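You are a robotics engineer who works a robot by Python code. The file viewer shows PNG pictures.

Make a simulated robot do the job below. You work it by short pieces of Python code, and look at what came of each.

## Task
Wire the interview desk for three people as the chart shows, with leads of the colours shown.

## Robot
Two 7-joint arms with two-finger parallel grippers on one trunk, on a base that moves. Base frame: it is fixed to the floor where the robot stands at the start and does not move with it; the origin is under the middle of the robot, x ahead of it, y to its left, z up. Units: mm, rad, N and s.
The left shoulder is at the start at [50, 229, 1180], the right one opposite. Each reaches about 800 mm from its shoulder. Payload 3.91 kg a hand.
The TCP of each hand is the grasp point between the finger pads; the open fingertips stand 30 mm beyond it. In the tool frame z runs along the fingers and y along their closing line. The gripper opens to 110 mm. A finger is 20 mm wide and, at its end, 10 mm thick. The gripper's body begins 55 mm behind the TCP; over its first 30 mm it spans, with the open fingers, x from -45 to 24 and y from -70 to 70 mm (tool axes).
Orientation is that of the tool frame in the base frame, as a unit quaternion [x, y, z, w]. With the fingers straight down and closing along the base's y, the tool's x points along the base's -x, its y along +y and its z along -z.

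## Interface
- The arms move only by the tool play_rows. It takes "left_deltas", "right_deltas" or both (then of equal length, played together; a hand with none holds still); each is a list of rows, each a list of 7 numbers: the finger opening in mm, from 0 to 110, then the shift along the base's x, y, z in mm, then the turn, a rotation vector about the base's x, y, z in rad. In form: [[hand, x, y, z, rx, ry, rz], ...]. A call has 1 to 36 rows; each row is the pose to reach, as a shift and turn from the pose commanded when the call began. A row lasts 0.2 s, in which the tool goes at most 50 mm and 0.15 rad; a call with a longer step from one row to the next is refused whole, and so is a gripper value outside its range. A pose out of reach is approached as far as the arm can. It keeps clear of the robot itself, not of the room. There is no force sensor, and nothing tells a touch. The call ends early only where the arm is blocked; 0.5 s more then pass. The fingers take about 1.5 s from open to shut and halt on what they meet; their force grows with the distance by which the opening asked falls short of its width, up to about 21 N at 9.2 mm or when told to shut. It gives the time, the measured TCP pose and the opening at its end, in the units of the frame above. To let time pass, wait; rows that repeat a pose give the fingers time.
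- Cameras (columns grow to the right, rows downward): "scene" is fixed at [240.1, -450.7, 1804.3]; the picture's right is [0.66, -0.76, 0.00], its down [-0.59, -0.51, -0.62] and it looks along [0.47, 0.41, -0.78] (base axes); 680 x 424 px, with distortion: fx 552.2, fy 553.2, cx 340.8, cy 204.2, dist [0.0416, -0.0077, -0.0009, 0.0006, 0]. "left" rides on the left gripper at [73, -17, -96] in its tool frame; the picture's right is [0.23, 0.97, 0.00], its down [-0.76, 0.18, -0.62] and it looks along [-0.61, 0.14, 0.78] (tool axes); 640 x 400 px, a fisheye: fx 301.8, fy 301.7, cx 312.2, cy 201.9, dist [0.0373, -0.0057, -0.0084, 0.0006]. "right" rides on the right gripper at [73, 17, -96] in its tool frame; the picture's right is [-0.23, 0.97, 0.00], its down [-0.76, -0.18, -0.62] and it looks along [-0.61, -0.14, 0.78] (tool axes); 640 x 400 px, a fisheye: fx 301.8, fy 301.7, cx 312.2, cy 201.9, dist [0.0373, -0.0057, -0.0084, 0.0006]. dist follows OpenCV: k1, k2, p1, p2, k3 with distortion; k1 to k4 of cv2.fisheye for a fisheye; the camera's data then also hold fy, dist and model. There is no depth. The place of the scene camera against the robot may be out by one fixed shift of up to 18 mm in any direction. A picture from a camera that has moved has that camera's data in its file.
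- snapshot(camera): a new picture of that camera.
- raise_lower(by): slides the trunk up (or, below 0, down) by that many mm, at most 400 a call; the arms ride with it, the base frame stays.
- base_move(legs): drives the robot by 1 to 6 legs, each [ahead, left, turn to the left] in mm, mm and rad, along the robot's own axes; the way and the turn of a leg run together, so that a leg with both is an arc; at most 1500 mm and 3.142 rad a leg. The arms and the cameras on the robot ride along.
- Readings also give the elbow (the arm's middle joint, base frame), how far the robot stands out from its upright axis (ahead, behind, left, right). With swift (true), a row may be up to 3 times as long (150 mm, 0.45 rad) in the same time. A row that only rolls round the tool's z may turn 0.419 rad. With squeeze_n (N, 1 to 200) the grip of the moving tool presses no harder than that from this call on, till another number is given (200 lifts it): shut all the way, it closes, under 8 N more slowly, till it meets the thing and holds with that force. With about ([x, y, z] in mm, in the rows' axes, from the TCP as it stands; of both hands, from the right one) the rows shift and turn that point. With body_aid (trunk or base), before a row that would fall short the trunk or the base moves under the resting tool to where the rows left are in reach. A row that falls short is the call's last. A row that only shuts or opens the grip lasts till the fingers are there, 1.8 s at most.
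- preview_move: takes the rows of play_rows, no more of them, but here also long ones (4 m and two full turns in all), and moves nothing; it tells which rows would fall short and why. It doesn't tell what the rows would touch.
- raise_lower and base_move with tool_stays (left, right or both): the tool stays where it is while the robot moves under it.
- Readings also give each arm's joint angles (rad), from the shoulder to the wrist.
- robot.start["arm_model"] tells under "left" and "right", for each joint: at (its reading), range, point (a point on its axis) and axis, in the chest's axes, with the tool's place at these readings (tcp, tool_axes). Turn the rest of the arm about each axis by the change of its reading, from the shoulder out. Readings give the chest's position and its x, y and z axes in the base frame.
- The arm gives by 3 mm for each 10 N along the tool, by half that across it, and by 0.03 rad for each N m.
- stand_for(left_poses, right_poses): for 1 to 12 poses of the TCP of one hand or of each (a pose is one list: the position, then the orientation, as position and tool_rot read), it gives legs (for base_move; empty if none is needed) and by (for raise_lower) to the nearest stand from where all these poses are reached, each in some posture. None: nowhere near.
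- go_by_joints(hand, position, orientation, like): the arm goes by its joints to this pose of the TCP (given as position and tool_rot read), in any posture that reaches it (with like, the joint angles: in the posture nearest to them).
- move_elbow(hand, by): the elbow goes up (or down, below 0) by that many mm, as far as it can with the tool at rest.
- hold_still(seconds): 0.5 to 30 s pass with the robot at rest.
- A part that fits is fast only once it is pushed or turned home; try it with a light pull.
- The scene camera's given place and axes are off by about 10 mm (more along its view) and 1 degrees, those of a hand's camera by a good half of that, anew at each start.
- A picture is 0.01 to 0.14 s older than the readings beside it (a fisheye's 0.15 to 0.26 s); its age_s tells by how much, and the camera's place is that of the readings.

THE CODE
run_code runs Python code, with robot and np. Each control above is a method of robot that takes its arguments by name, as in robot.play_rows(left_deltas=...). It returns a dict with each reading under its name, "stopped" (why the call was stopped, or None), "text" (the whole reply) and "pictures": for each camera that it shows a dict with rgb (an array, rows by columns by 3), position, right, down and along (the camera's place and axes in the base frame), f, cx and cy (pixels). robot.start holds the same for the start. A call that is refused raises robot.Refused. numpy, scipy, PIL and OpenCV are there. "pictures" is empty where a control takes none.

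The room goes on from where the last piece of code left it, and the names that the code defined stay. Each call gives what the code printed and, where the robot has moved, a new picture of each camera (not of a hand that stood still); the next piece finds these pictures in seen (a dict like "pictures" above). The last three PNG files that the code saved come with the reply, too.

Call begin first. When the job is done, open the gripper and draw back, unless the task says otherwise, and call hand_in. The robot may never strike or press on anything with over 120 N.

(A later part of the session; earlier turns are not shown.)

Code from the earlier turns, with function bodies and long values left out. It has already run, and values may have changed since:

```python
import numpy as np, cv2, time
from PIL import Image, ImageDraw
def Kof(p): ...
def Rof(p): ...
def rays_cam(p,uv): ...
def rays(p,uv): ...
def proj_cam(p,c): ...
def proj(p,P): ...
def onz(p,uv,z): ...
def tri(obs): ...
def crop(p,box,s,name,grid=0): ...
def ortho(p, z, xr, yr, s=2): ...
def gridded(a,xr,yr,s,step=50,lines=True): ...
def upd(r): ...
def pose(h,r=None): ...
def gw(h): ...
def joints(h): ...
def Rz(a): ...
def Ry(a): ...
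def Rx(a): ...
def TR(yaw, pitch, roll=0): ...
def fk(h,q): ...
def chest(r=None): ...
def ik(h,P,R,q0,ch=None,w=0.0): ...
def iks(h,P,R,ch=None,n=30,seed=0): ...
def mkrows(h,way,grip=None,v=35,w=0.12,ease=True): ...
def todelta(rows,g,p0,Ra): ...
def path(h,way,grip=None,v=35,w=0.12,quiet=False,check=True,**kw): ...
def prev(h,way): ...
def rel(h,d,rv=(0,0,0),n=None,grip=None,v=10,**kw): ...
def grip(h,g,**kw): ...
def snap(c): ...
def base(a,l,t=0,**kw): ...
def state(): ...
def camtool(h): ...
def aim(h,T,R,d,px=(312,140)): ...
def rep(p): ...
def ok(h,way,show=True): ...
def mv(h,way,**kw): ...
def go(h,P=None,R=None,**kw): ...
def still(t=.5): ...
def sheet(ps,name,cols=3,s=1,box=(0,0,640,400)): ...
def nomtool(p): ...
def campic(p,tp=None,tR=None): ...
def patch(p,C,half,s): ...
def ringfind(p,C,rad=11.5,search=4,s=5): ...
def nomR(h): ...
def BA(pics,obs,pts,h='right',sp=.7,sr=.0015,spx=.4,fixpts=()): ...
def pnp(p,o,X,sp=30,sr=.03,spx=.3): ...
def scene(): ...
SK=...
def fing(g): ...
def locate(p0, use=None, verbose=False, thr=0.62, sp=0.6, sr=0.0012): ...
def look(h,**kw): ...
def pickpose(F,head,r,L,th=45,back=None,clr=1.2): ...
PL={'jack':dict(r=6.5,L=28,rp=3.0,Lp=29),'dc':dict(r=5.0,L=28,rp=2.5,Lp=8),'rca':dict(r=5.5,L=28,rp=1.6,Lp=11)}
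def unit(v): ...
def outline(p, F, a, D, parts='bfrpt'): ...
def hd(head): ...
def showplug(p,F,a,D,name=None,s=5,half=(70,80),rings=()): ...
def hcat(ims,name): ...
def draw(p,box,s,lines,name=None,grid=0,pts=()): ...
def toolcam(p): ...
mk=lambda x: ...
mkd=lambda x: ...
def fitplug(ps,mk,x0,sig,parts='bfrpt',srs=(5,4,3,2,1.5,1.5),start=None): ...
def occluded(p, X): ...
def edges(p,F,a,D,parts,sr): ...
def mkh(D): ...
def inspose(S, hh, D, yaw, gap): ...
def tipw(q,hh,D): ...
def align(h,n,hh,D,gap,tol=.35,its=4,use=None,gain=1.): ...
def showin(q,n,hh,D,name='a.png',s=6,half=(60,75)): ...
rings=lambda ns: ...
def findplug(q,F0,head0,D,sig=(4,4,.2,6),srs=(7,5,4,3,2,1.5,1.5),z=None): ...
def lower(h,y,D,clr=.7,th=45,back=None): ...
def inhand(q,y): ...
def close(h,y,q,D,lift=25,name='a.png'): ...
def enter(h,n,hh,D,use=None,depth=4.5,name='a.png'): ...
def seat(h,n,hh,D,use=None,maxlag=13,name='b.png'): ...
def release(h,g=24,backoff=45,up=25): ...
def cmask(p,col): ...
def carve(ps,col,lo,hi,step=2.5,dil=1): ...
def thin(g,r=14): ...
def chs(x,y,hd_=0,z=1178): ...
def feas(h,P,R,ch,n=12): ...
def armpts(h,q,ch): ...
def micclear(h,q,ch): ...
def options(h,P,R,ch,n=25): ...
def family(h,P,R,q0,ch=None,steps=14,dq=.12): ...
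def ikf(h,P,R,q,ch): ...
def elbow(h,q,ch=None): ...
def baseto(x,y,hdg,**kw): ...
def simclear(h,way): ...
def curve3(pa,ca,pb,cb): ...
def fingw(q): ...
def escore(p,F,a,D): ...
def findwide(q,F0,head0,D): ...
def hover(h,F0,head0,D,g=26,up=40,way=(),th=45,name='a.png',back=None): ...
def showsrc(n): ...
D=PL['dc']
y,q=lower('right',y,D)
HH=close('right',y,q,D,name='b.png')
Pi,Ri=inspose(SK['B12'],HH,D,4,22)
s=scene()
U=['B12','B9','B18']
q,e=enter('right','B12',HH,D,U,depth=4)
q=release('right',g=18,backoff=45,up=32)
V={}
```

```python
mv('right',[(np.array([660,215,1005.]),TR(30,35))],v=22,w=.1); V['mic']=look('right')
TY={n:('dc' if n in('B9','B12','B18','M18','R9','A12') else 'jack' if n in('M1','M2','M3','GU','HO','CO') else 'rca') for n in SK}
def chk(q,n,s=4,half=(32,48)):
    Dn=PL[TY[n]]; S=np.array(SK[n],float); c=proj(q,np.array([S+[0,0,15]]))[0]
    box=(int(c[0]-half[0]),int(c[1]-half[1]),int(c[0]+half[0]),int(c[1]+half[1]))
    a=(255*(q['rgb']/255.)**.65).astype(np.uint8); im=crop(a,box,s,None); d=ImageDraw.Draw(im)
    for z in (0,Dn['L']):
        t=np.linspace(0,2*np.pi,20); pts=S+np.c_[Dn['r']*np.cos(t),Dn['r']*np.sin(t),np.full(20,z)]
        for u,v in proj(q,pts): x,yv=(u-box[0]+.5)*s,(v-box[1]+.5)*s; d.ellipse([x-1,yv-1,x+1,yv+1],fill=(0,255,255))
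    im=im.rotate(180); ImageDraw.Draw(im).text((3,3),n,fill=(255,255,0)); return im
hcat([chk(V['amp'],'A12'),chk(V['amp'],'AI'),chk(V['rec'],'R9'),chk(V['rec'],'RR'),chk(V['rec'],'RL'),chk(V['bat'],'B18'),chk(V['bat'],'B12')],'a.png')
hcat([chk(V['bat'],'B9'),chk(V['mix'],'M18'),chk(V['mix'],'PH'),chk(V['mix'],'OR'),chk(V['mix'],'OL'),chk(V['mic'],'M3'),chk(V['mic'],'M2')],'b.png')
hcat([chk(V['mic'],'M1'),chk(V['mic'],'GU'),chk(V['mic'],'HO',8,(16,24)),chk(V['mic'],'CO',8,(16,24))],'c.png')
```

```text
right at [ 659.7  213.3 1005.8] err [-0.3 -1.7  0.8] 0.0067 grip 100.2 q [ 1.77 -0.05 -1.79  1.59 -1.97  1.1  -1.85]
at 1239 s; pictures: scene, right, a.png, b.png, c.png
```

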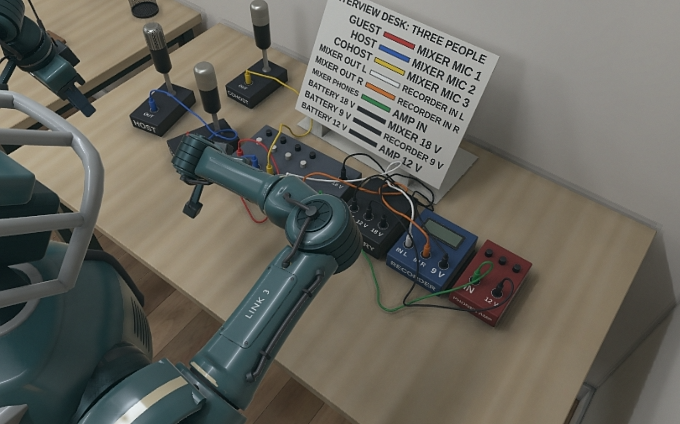

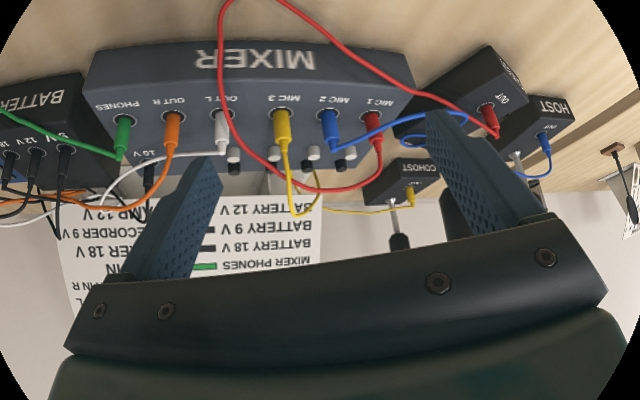

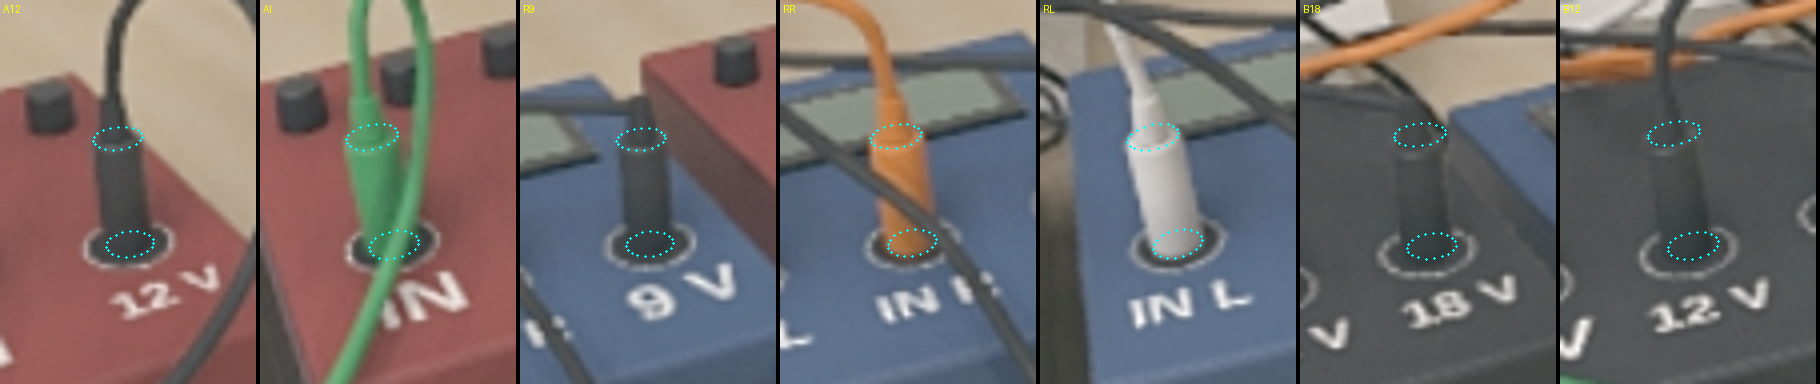

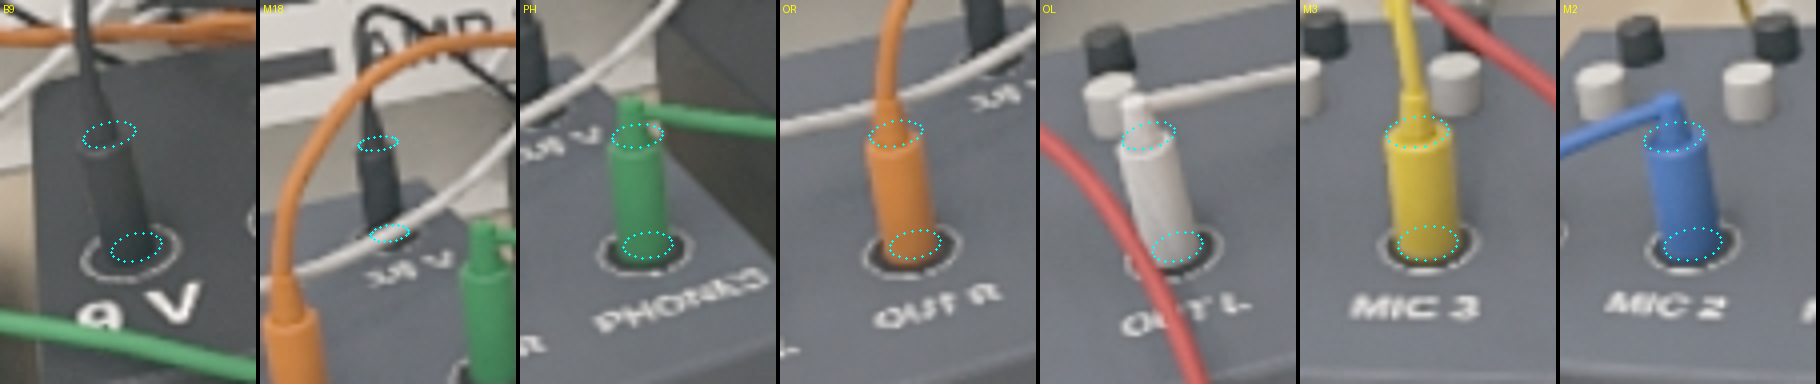

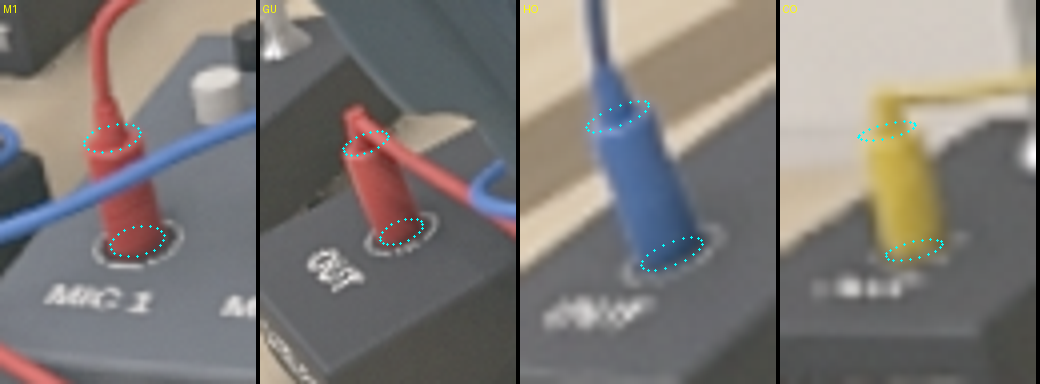

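```python
mv('right',[(np.array([600,60,1100.]),TR(10,25)),(np.array([500,-250,1160.]),TR(0,15))],v=28,w=.1)
grip('left',100)
base(-150,0,0); robot.hold_still(seconds=3); state()
s=scene(); s0=robot.start['pictures']['scene']['rgb']
crop(s,(100,0,560,340),4,'a.png')
hcat([crop(s0,(100,0,560,340),2,None),crop(s,(100,0,560,340),2,None)],'b.png')
Image.fromarray(((s0.astype(int)+s['rgb'])//2).astype(np.uint8)).resize((1700,1060),Image.BICUBIC).save('c.png')
```

```text
right at [ 501.4 -248.1 1159.2] err [ 1.4  1.9 -0.8] 0.003 grip 100.2 q [ 2.16  1.43 -1.43  2.34 -1.21  1.86 -2.17]
base None [51.7, 58.2, 0.0] [344.0, 295.0, 599.0, 596.0]
left [ 366.1  415.8 1171.6] z [ 0.26 -0.   -0.97] g 99.7 q [ 2.52  1.49 -1.82  2.2  -1.26  1.88 -2.39] elb [127.8, 596.6, 1201.7]
right [ 350.8 -248.2 1159.5] z [ 0.26  0.   -0.96] g 100.2 q [ 2.16  1.43 -1.43  2.34 -1.21  1.86 -2.17] elb [156.3, -475.7, 1205.8]
base [51.7, 58.2, 0.0] chest [52.3, 58.6, 1168.8] [344.0, 295.0, 599.0, 596.0] [-388.0, 115.0]
at 1251 s; pictures: scene, right, left, a.png, b.png, c.png
```

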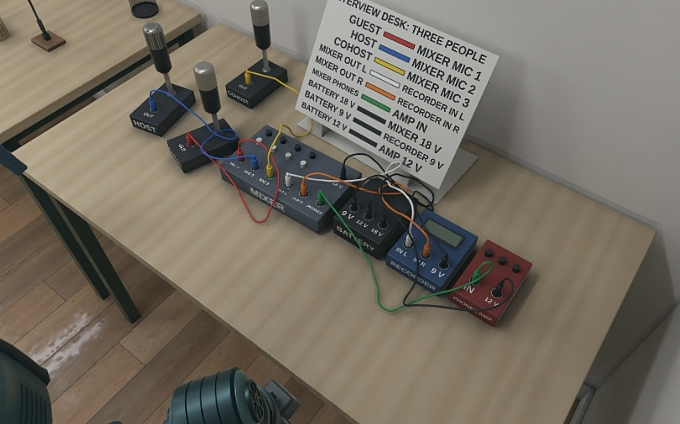

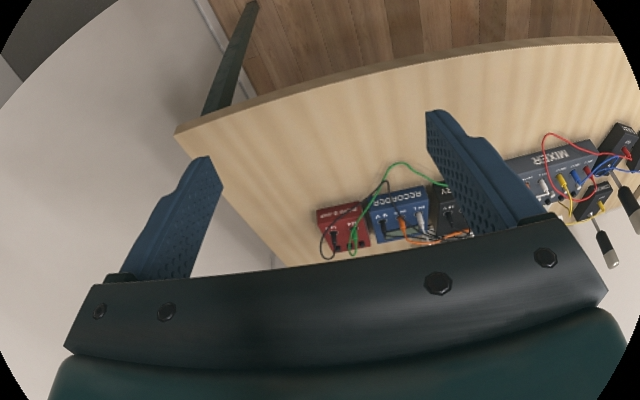

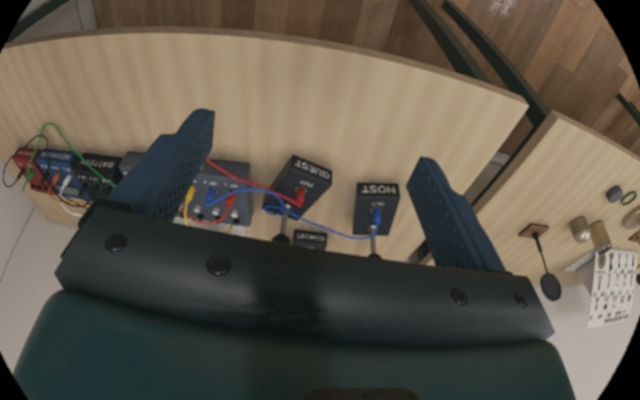

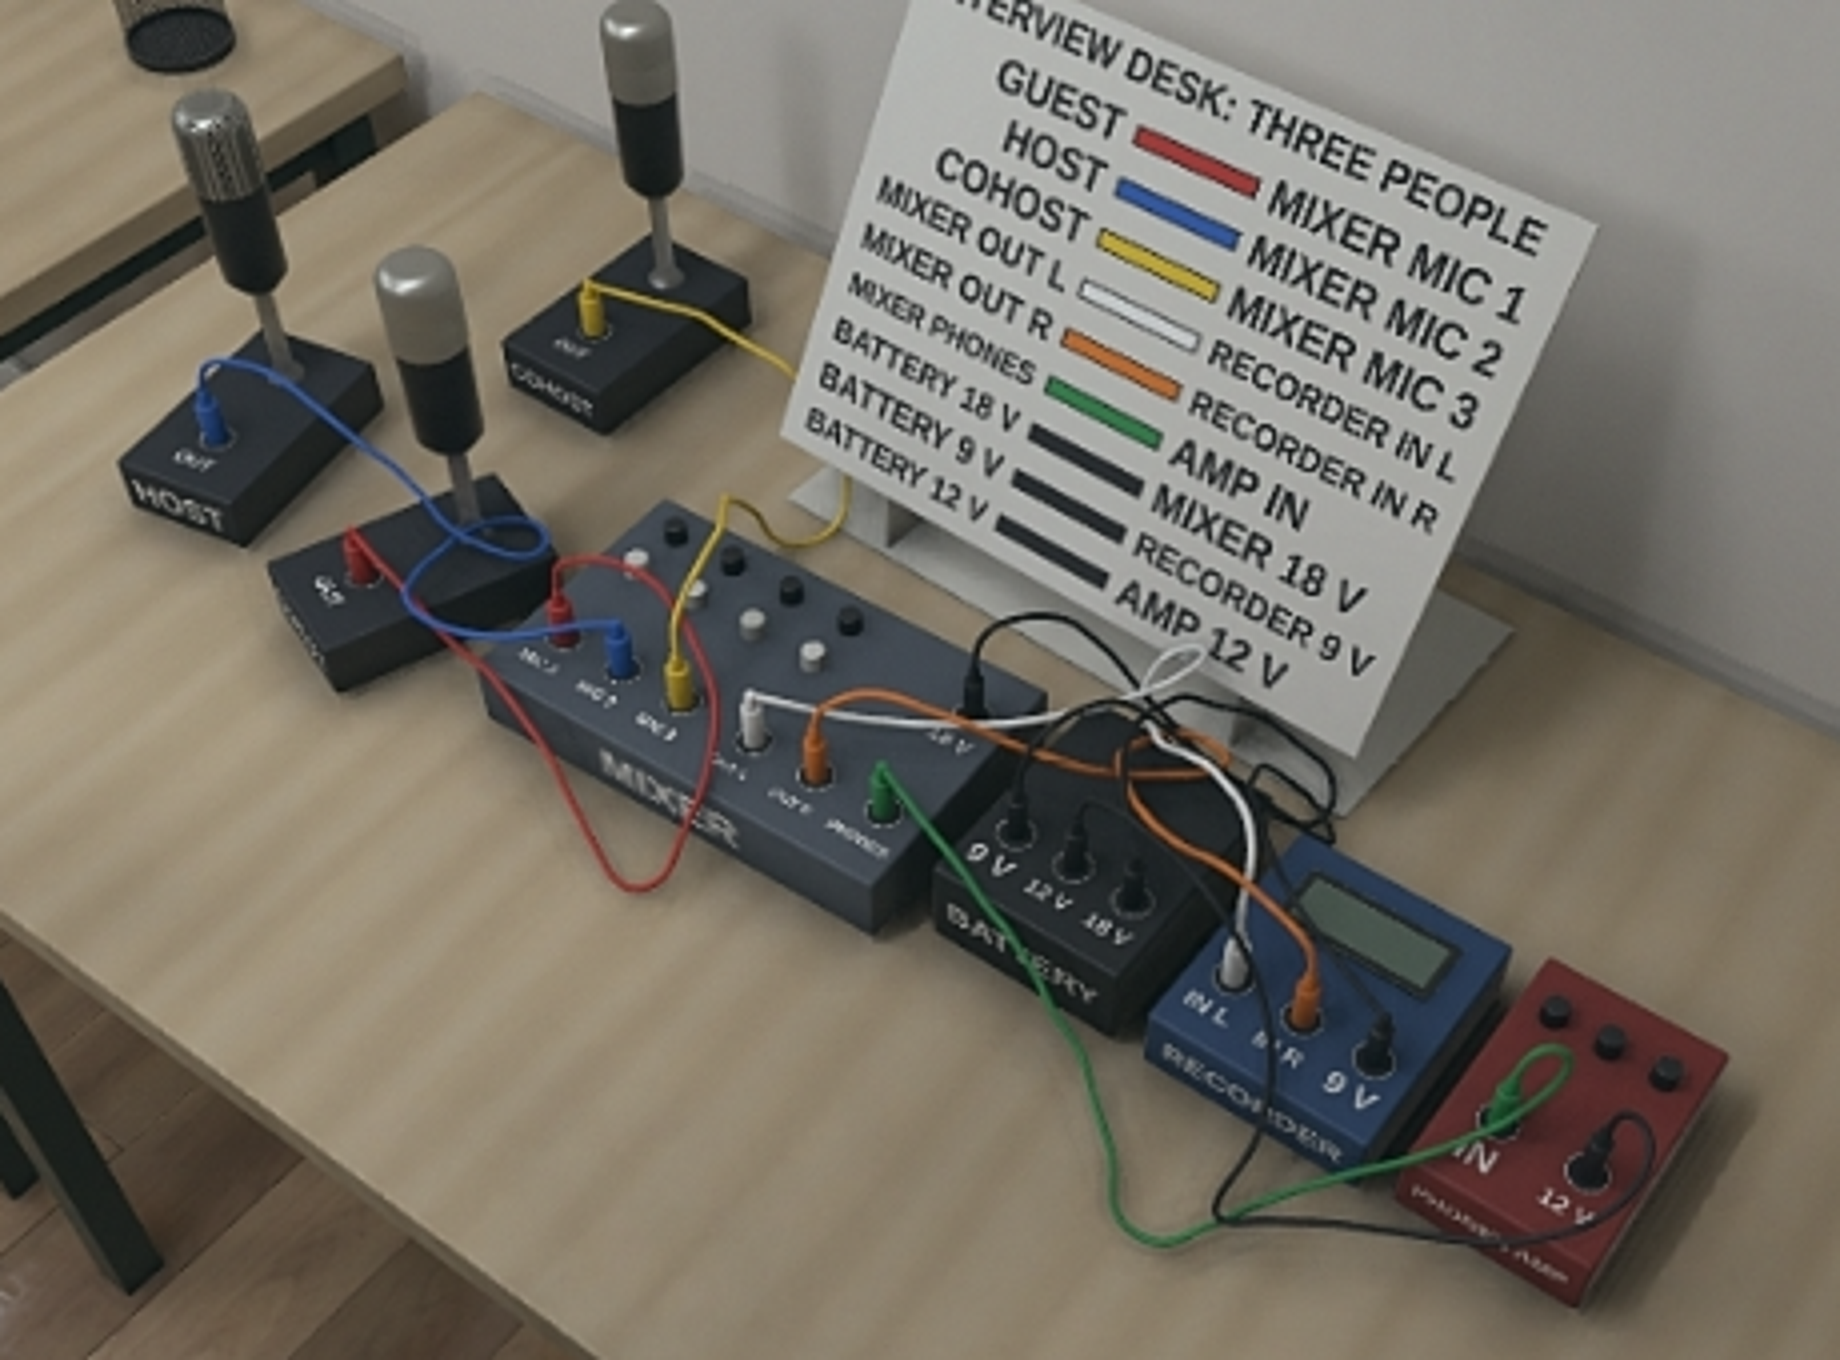

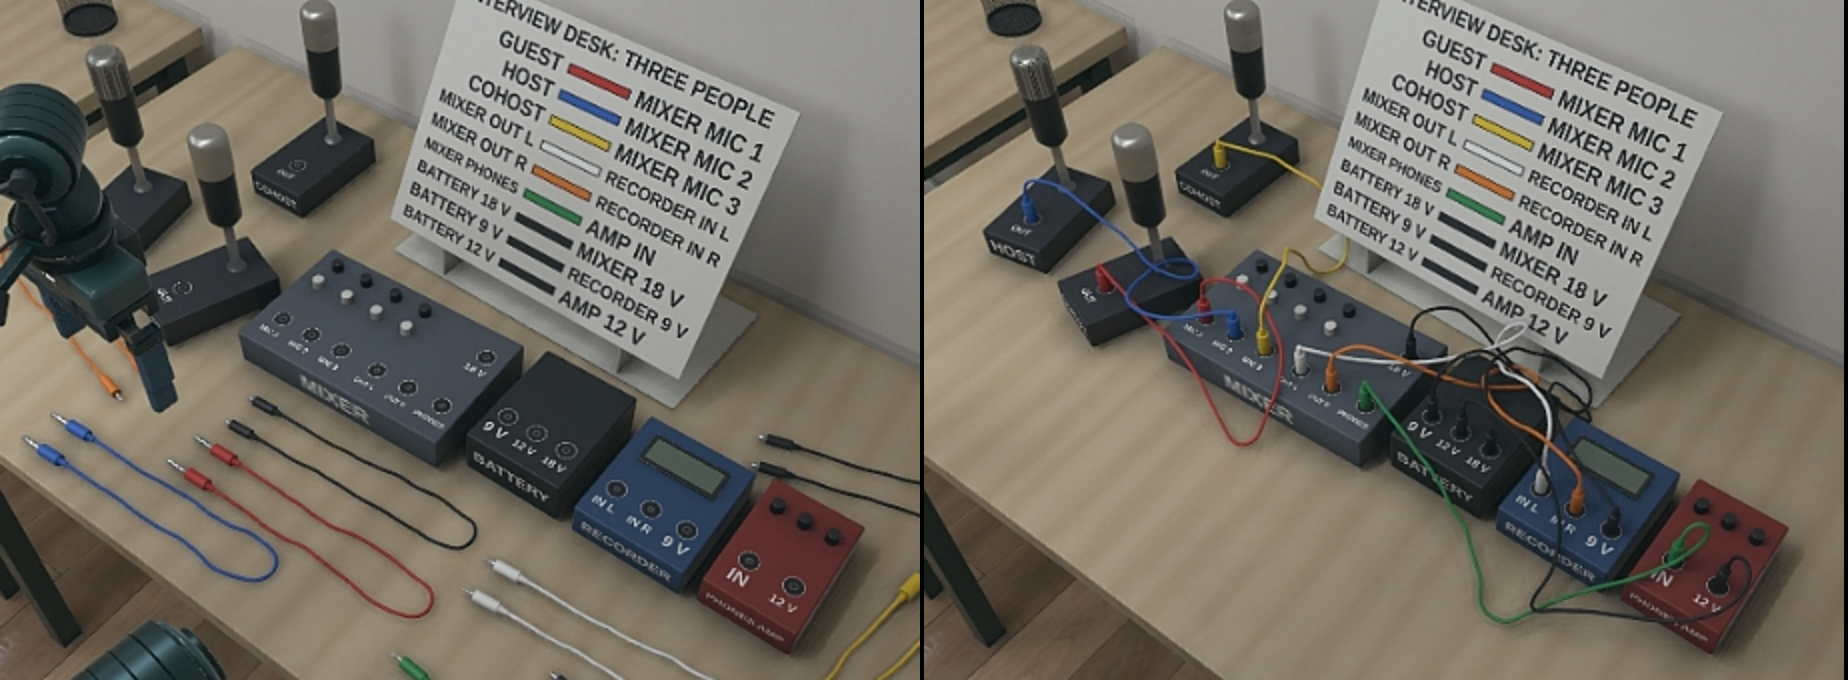

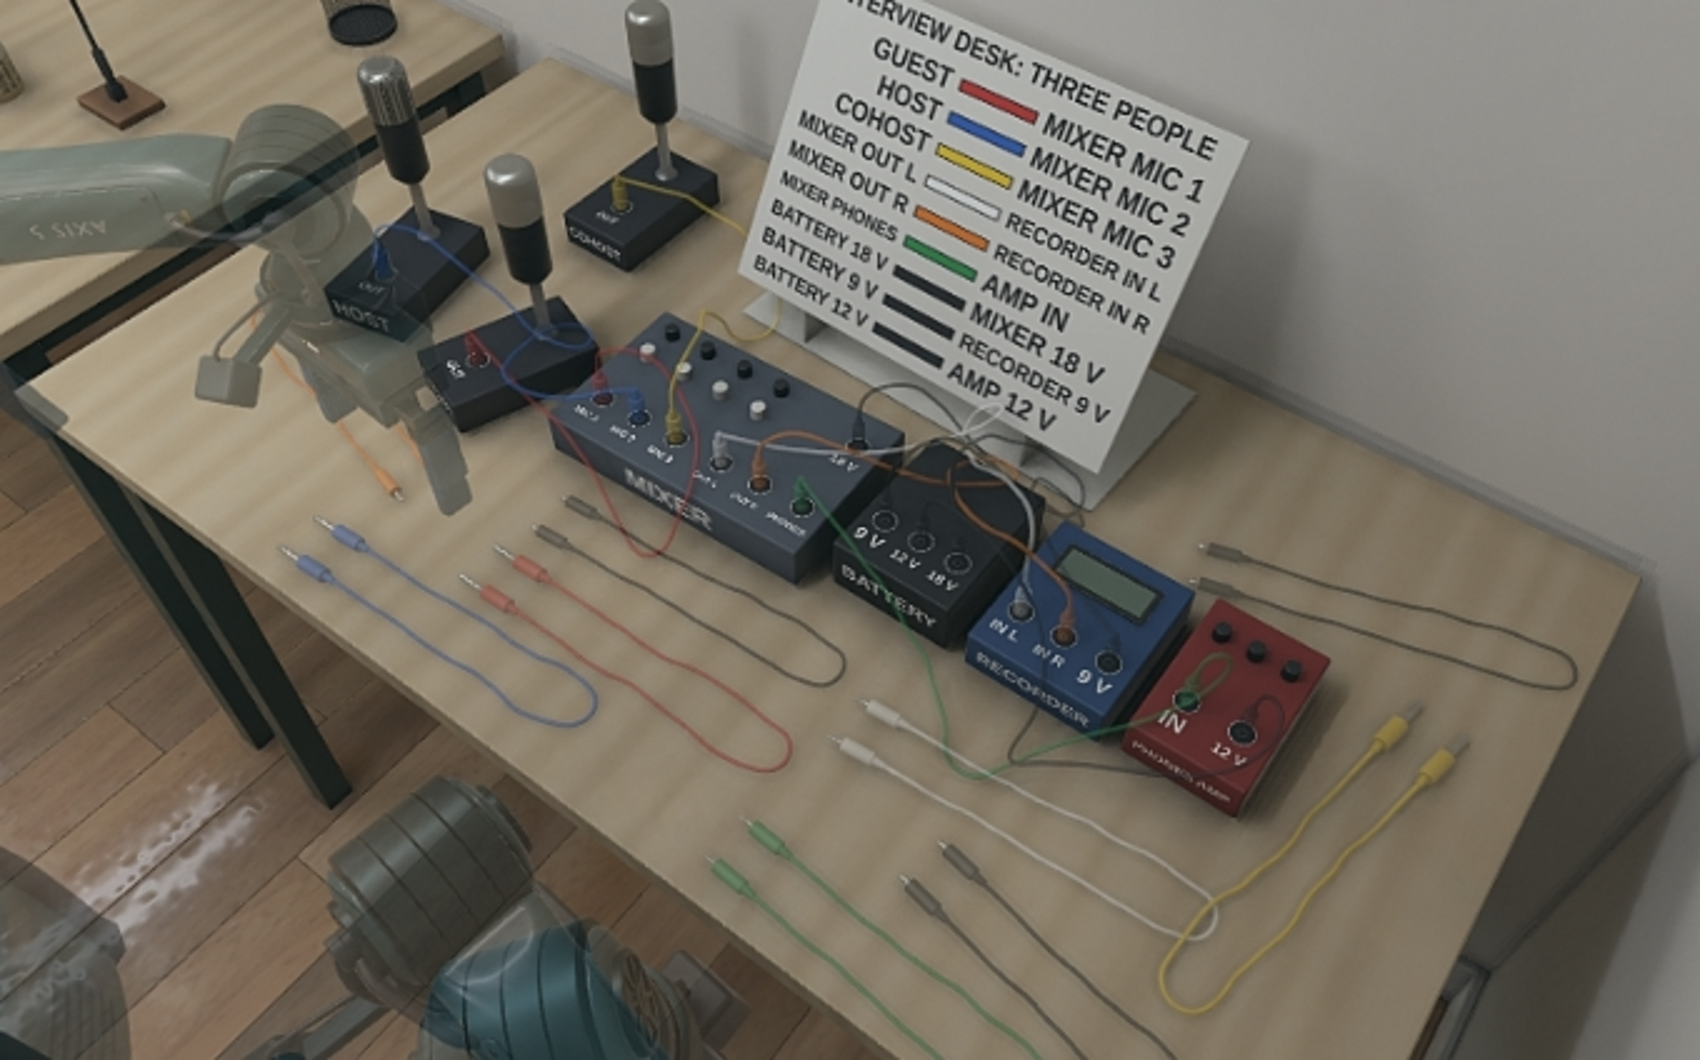

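Request:
hand_in()

```text
Handed in.
```

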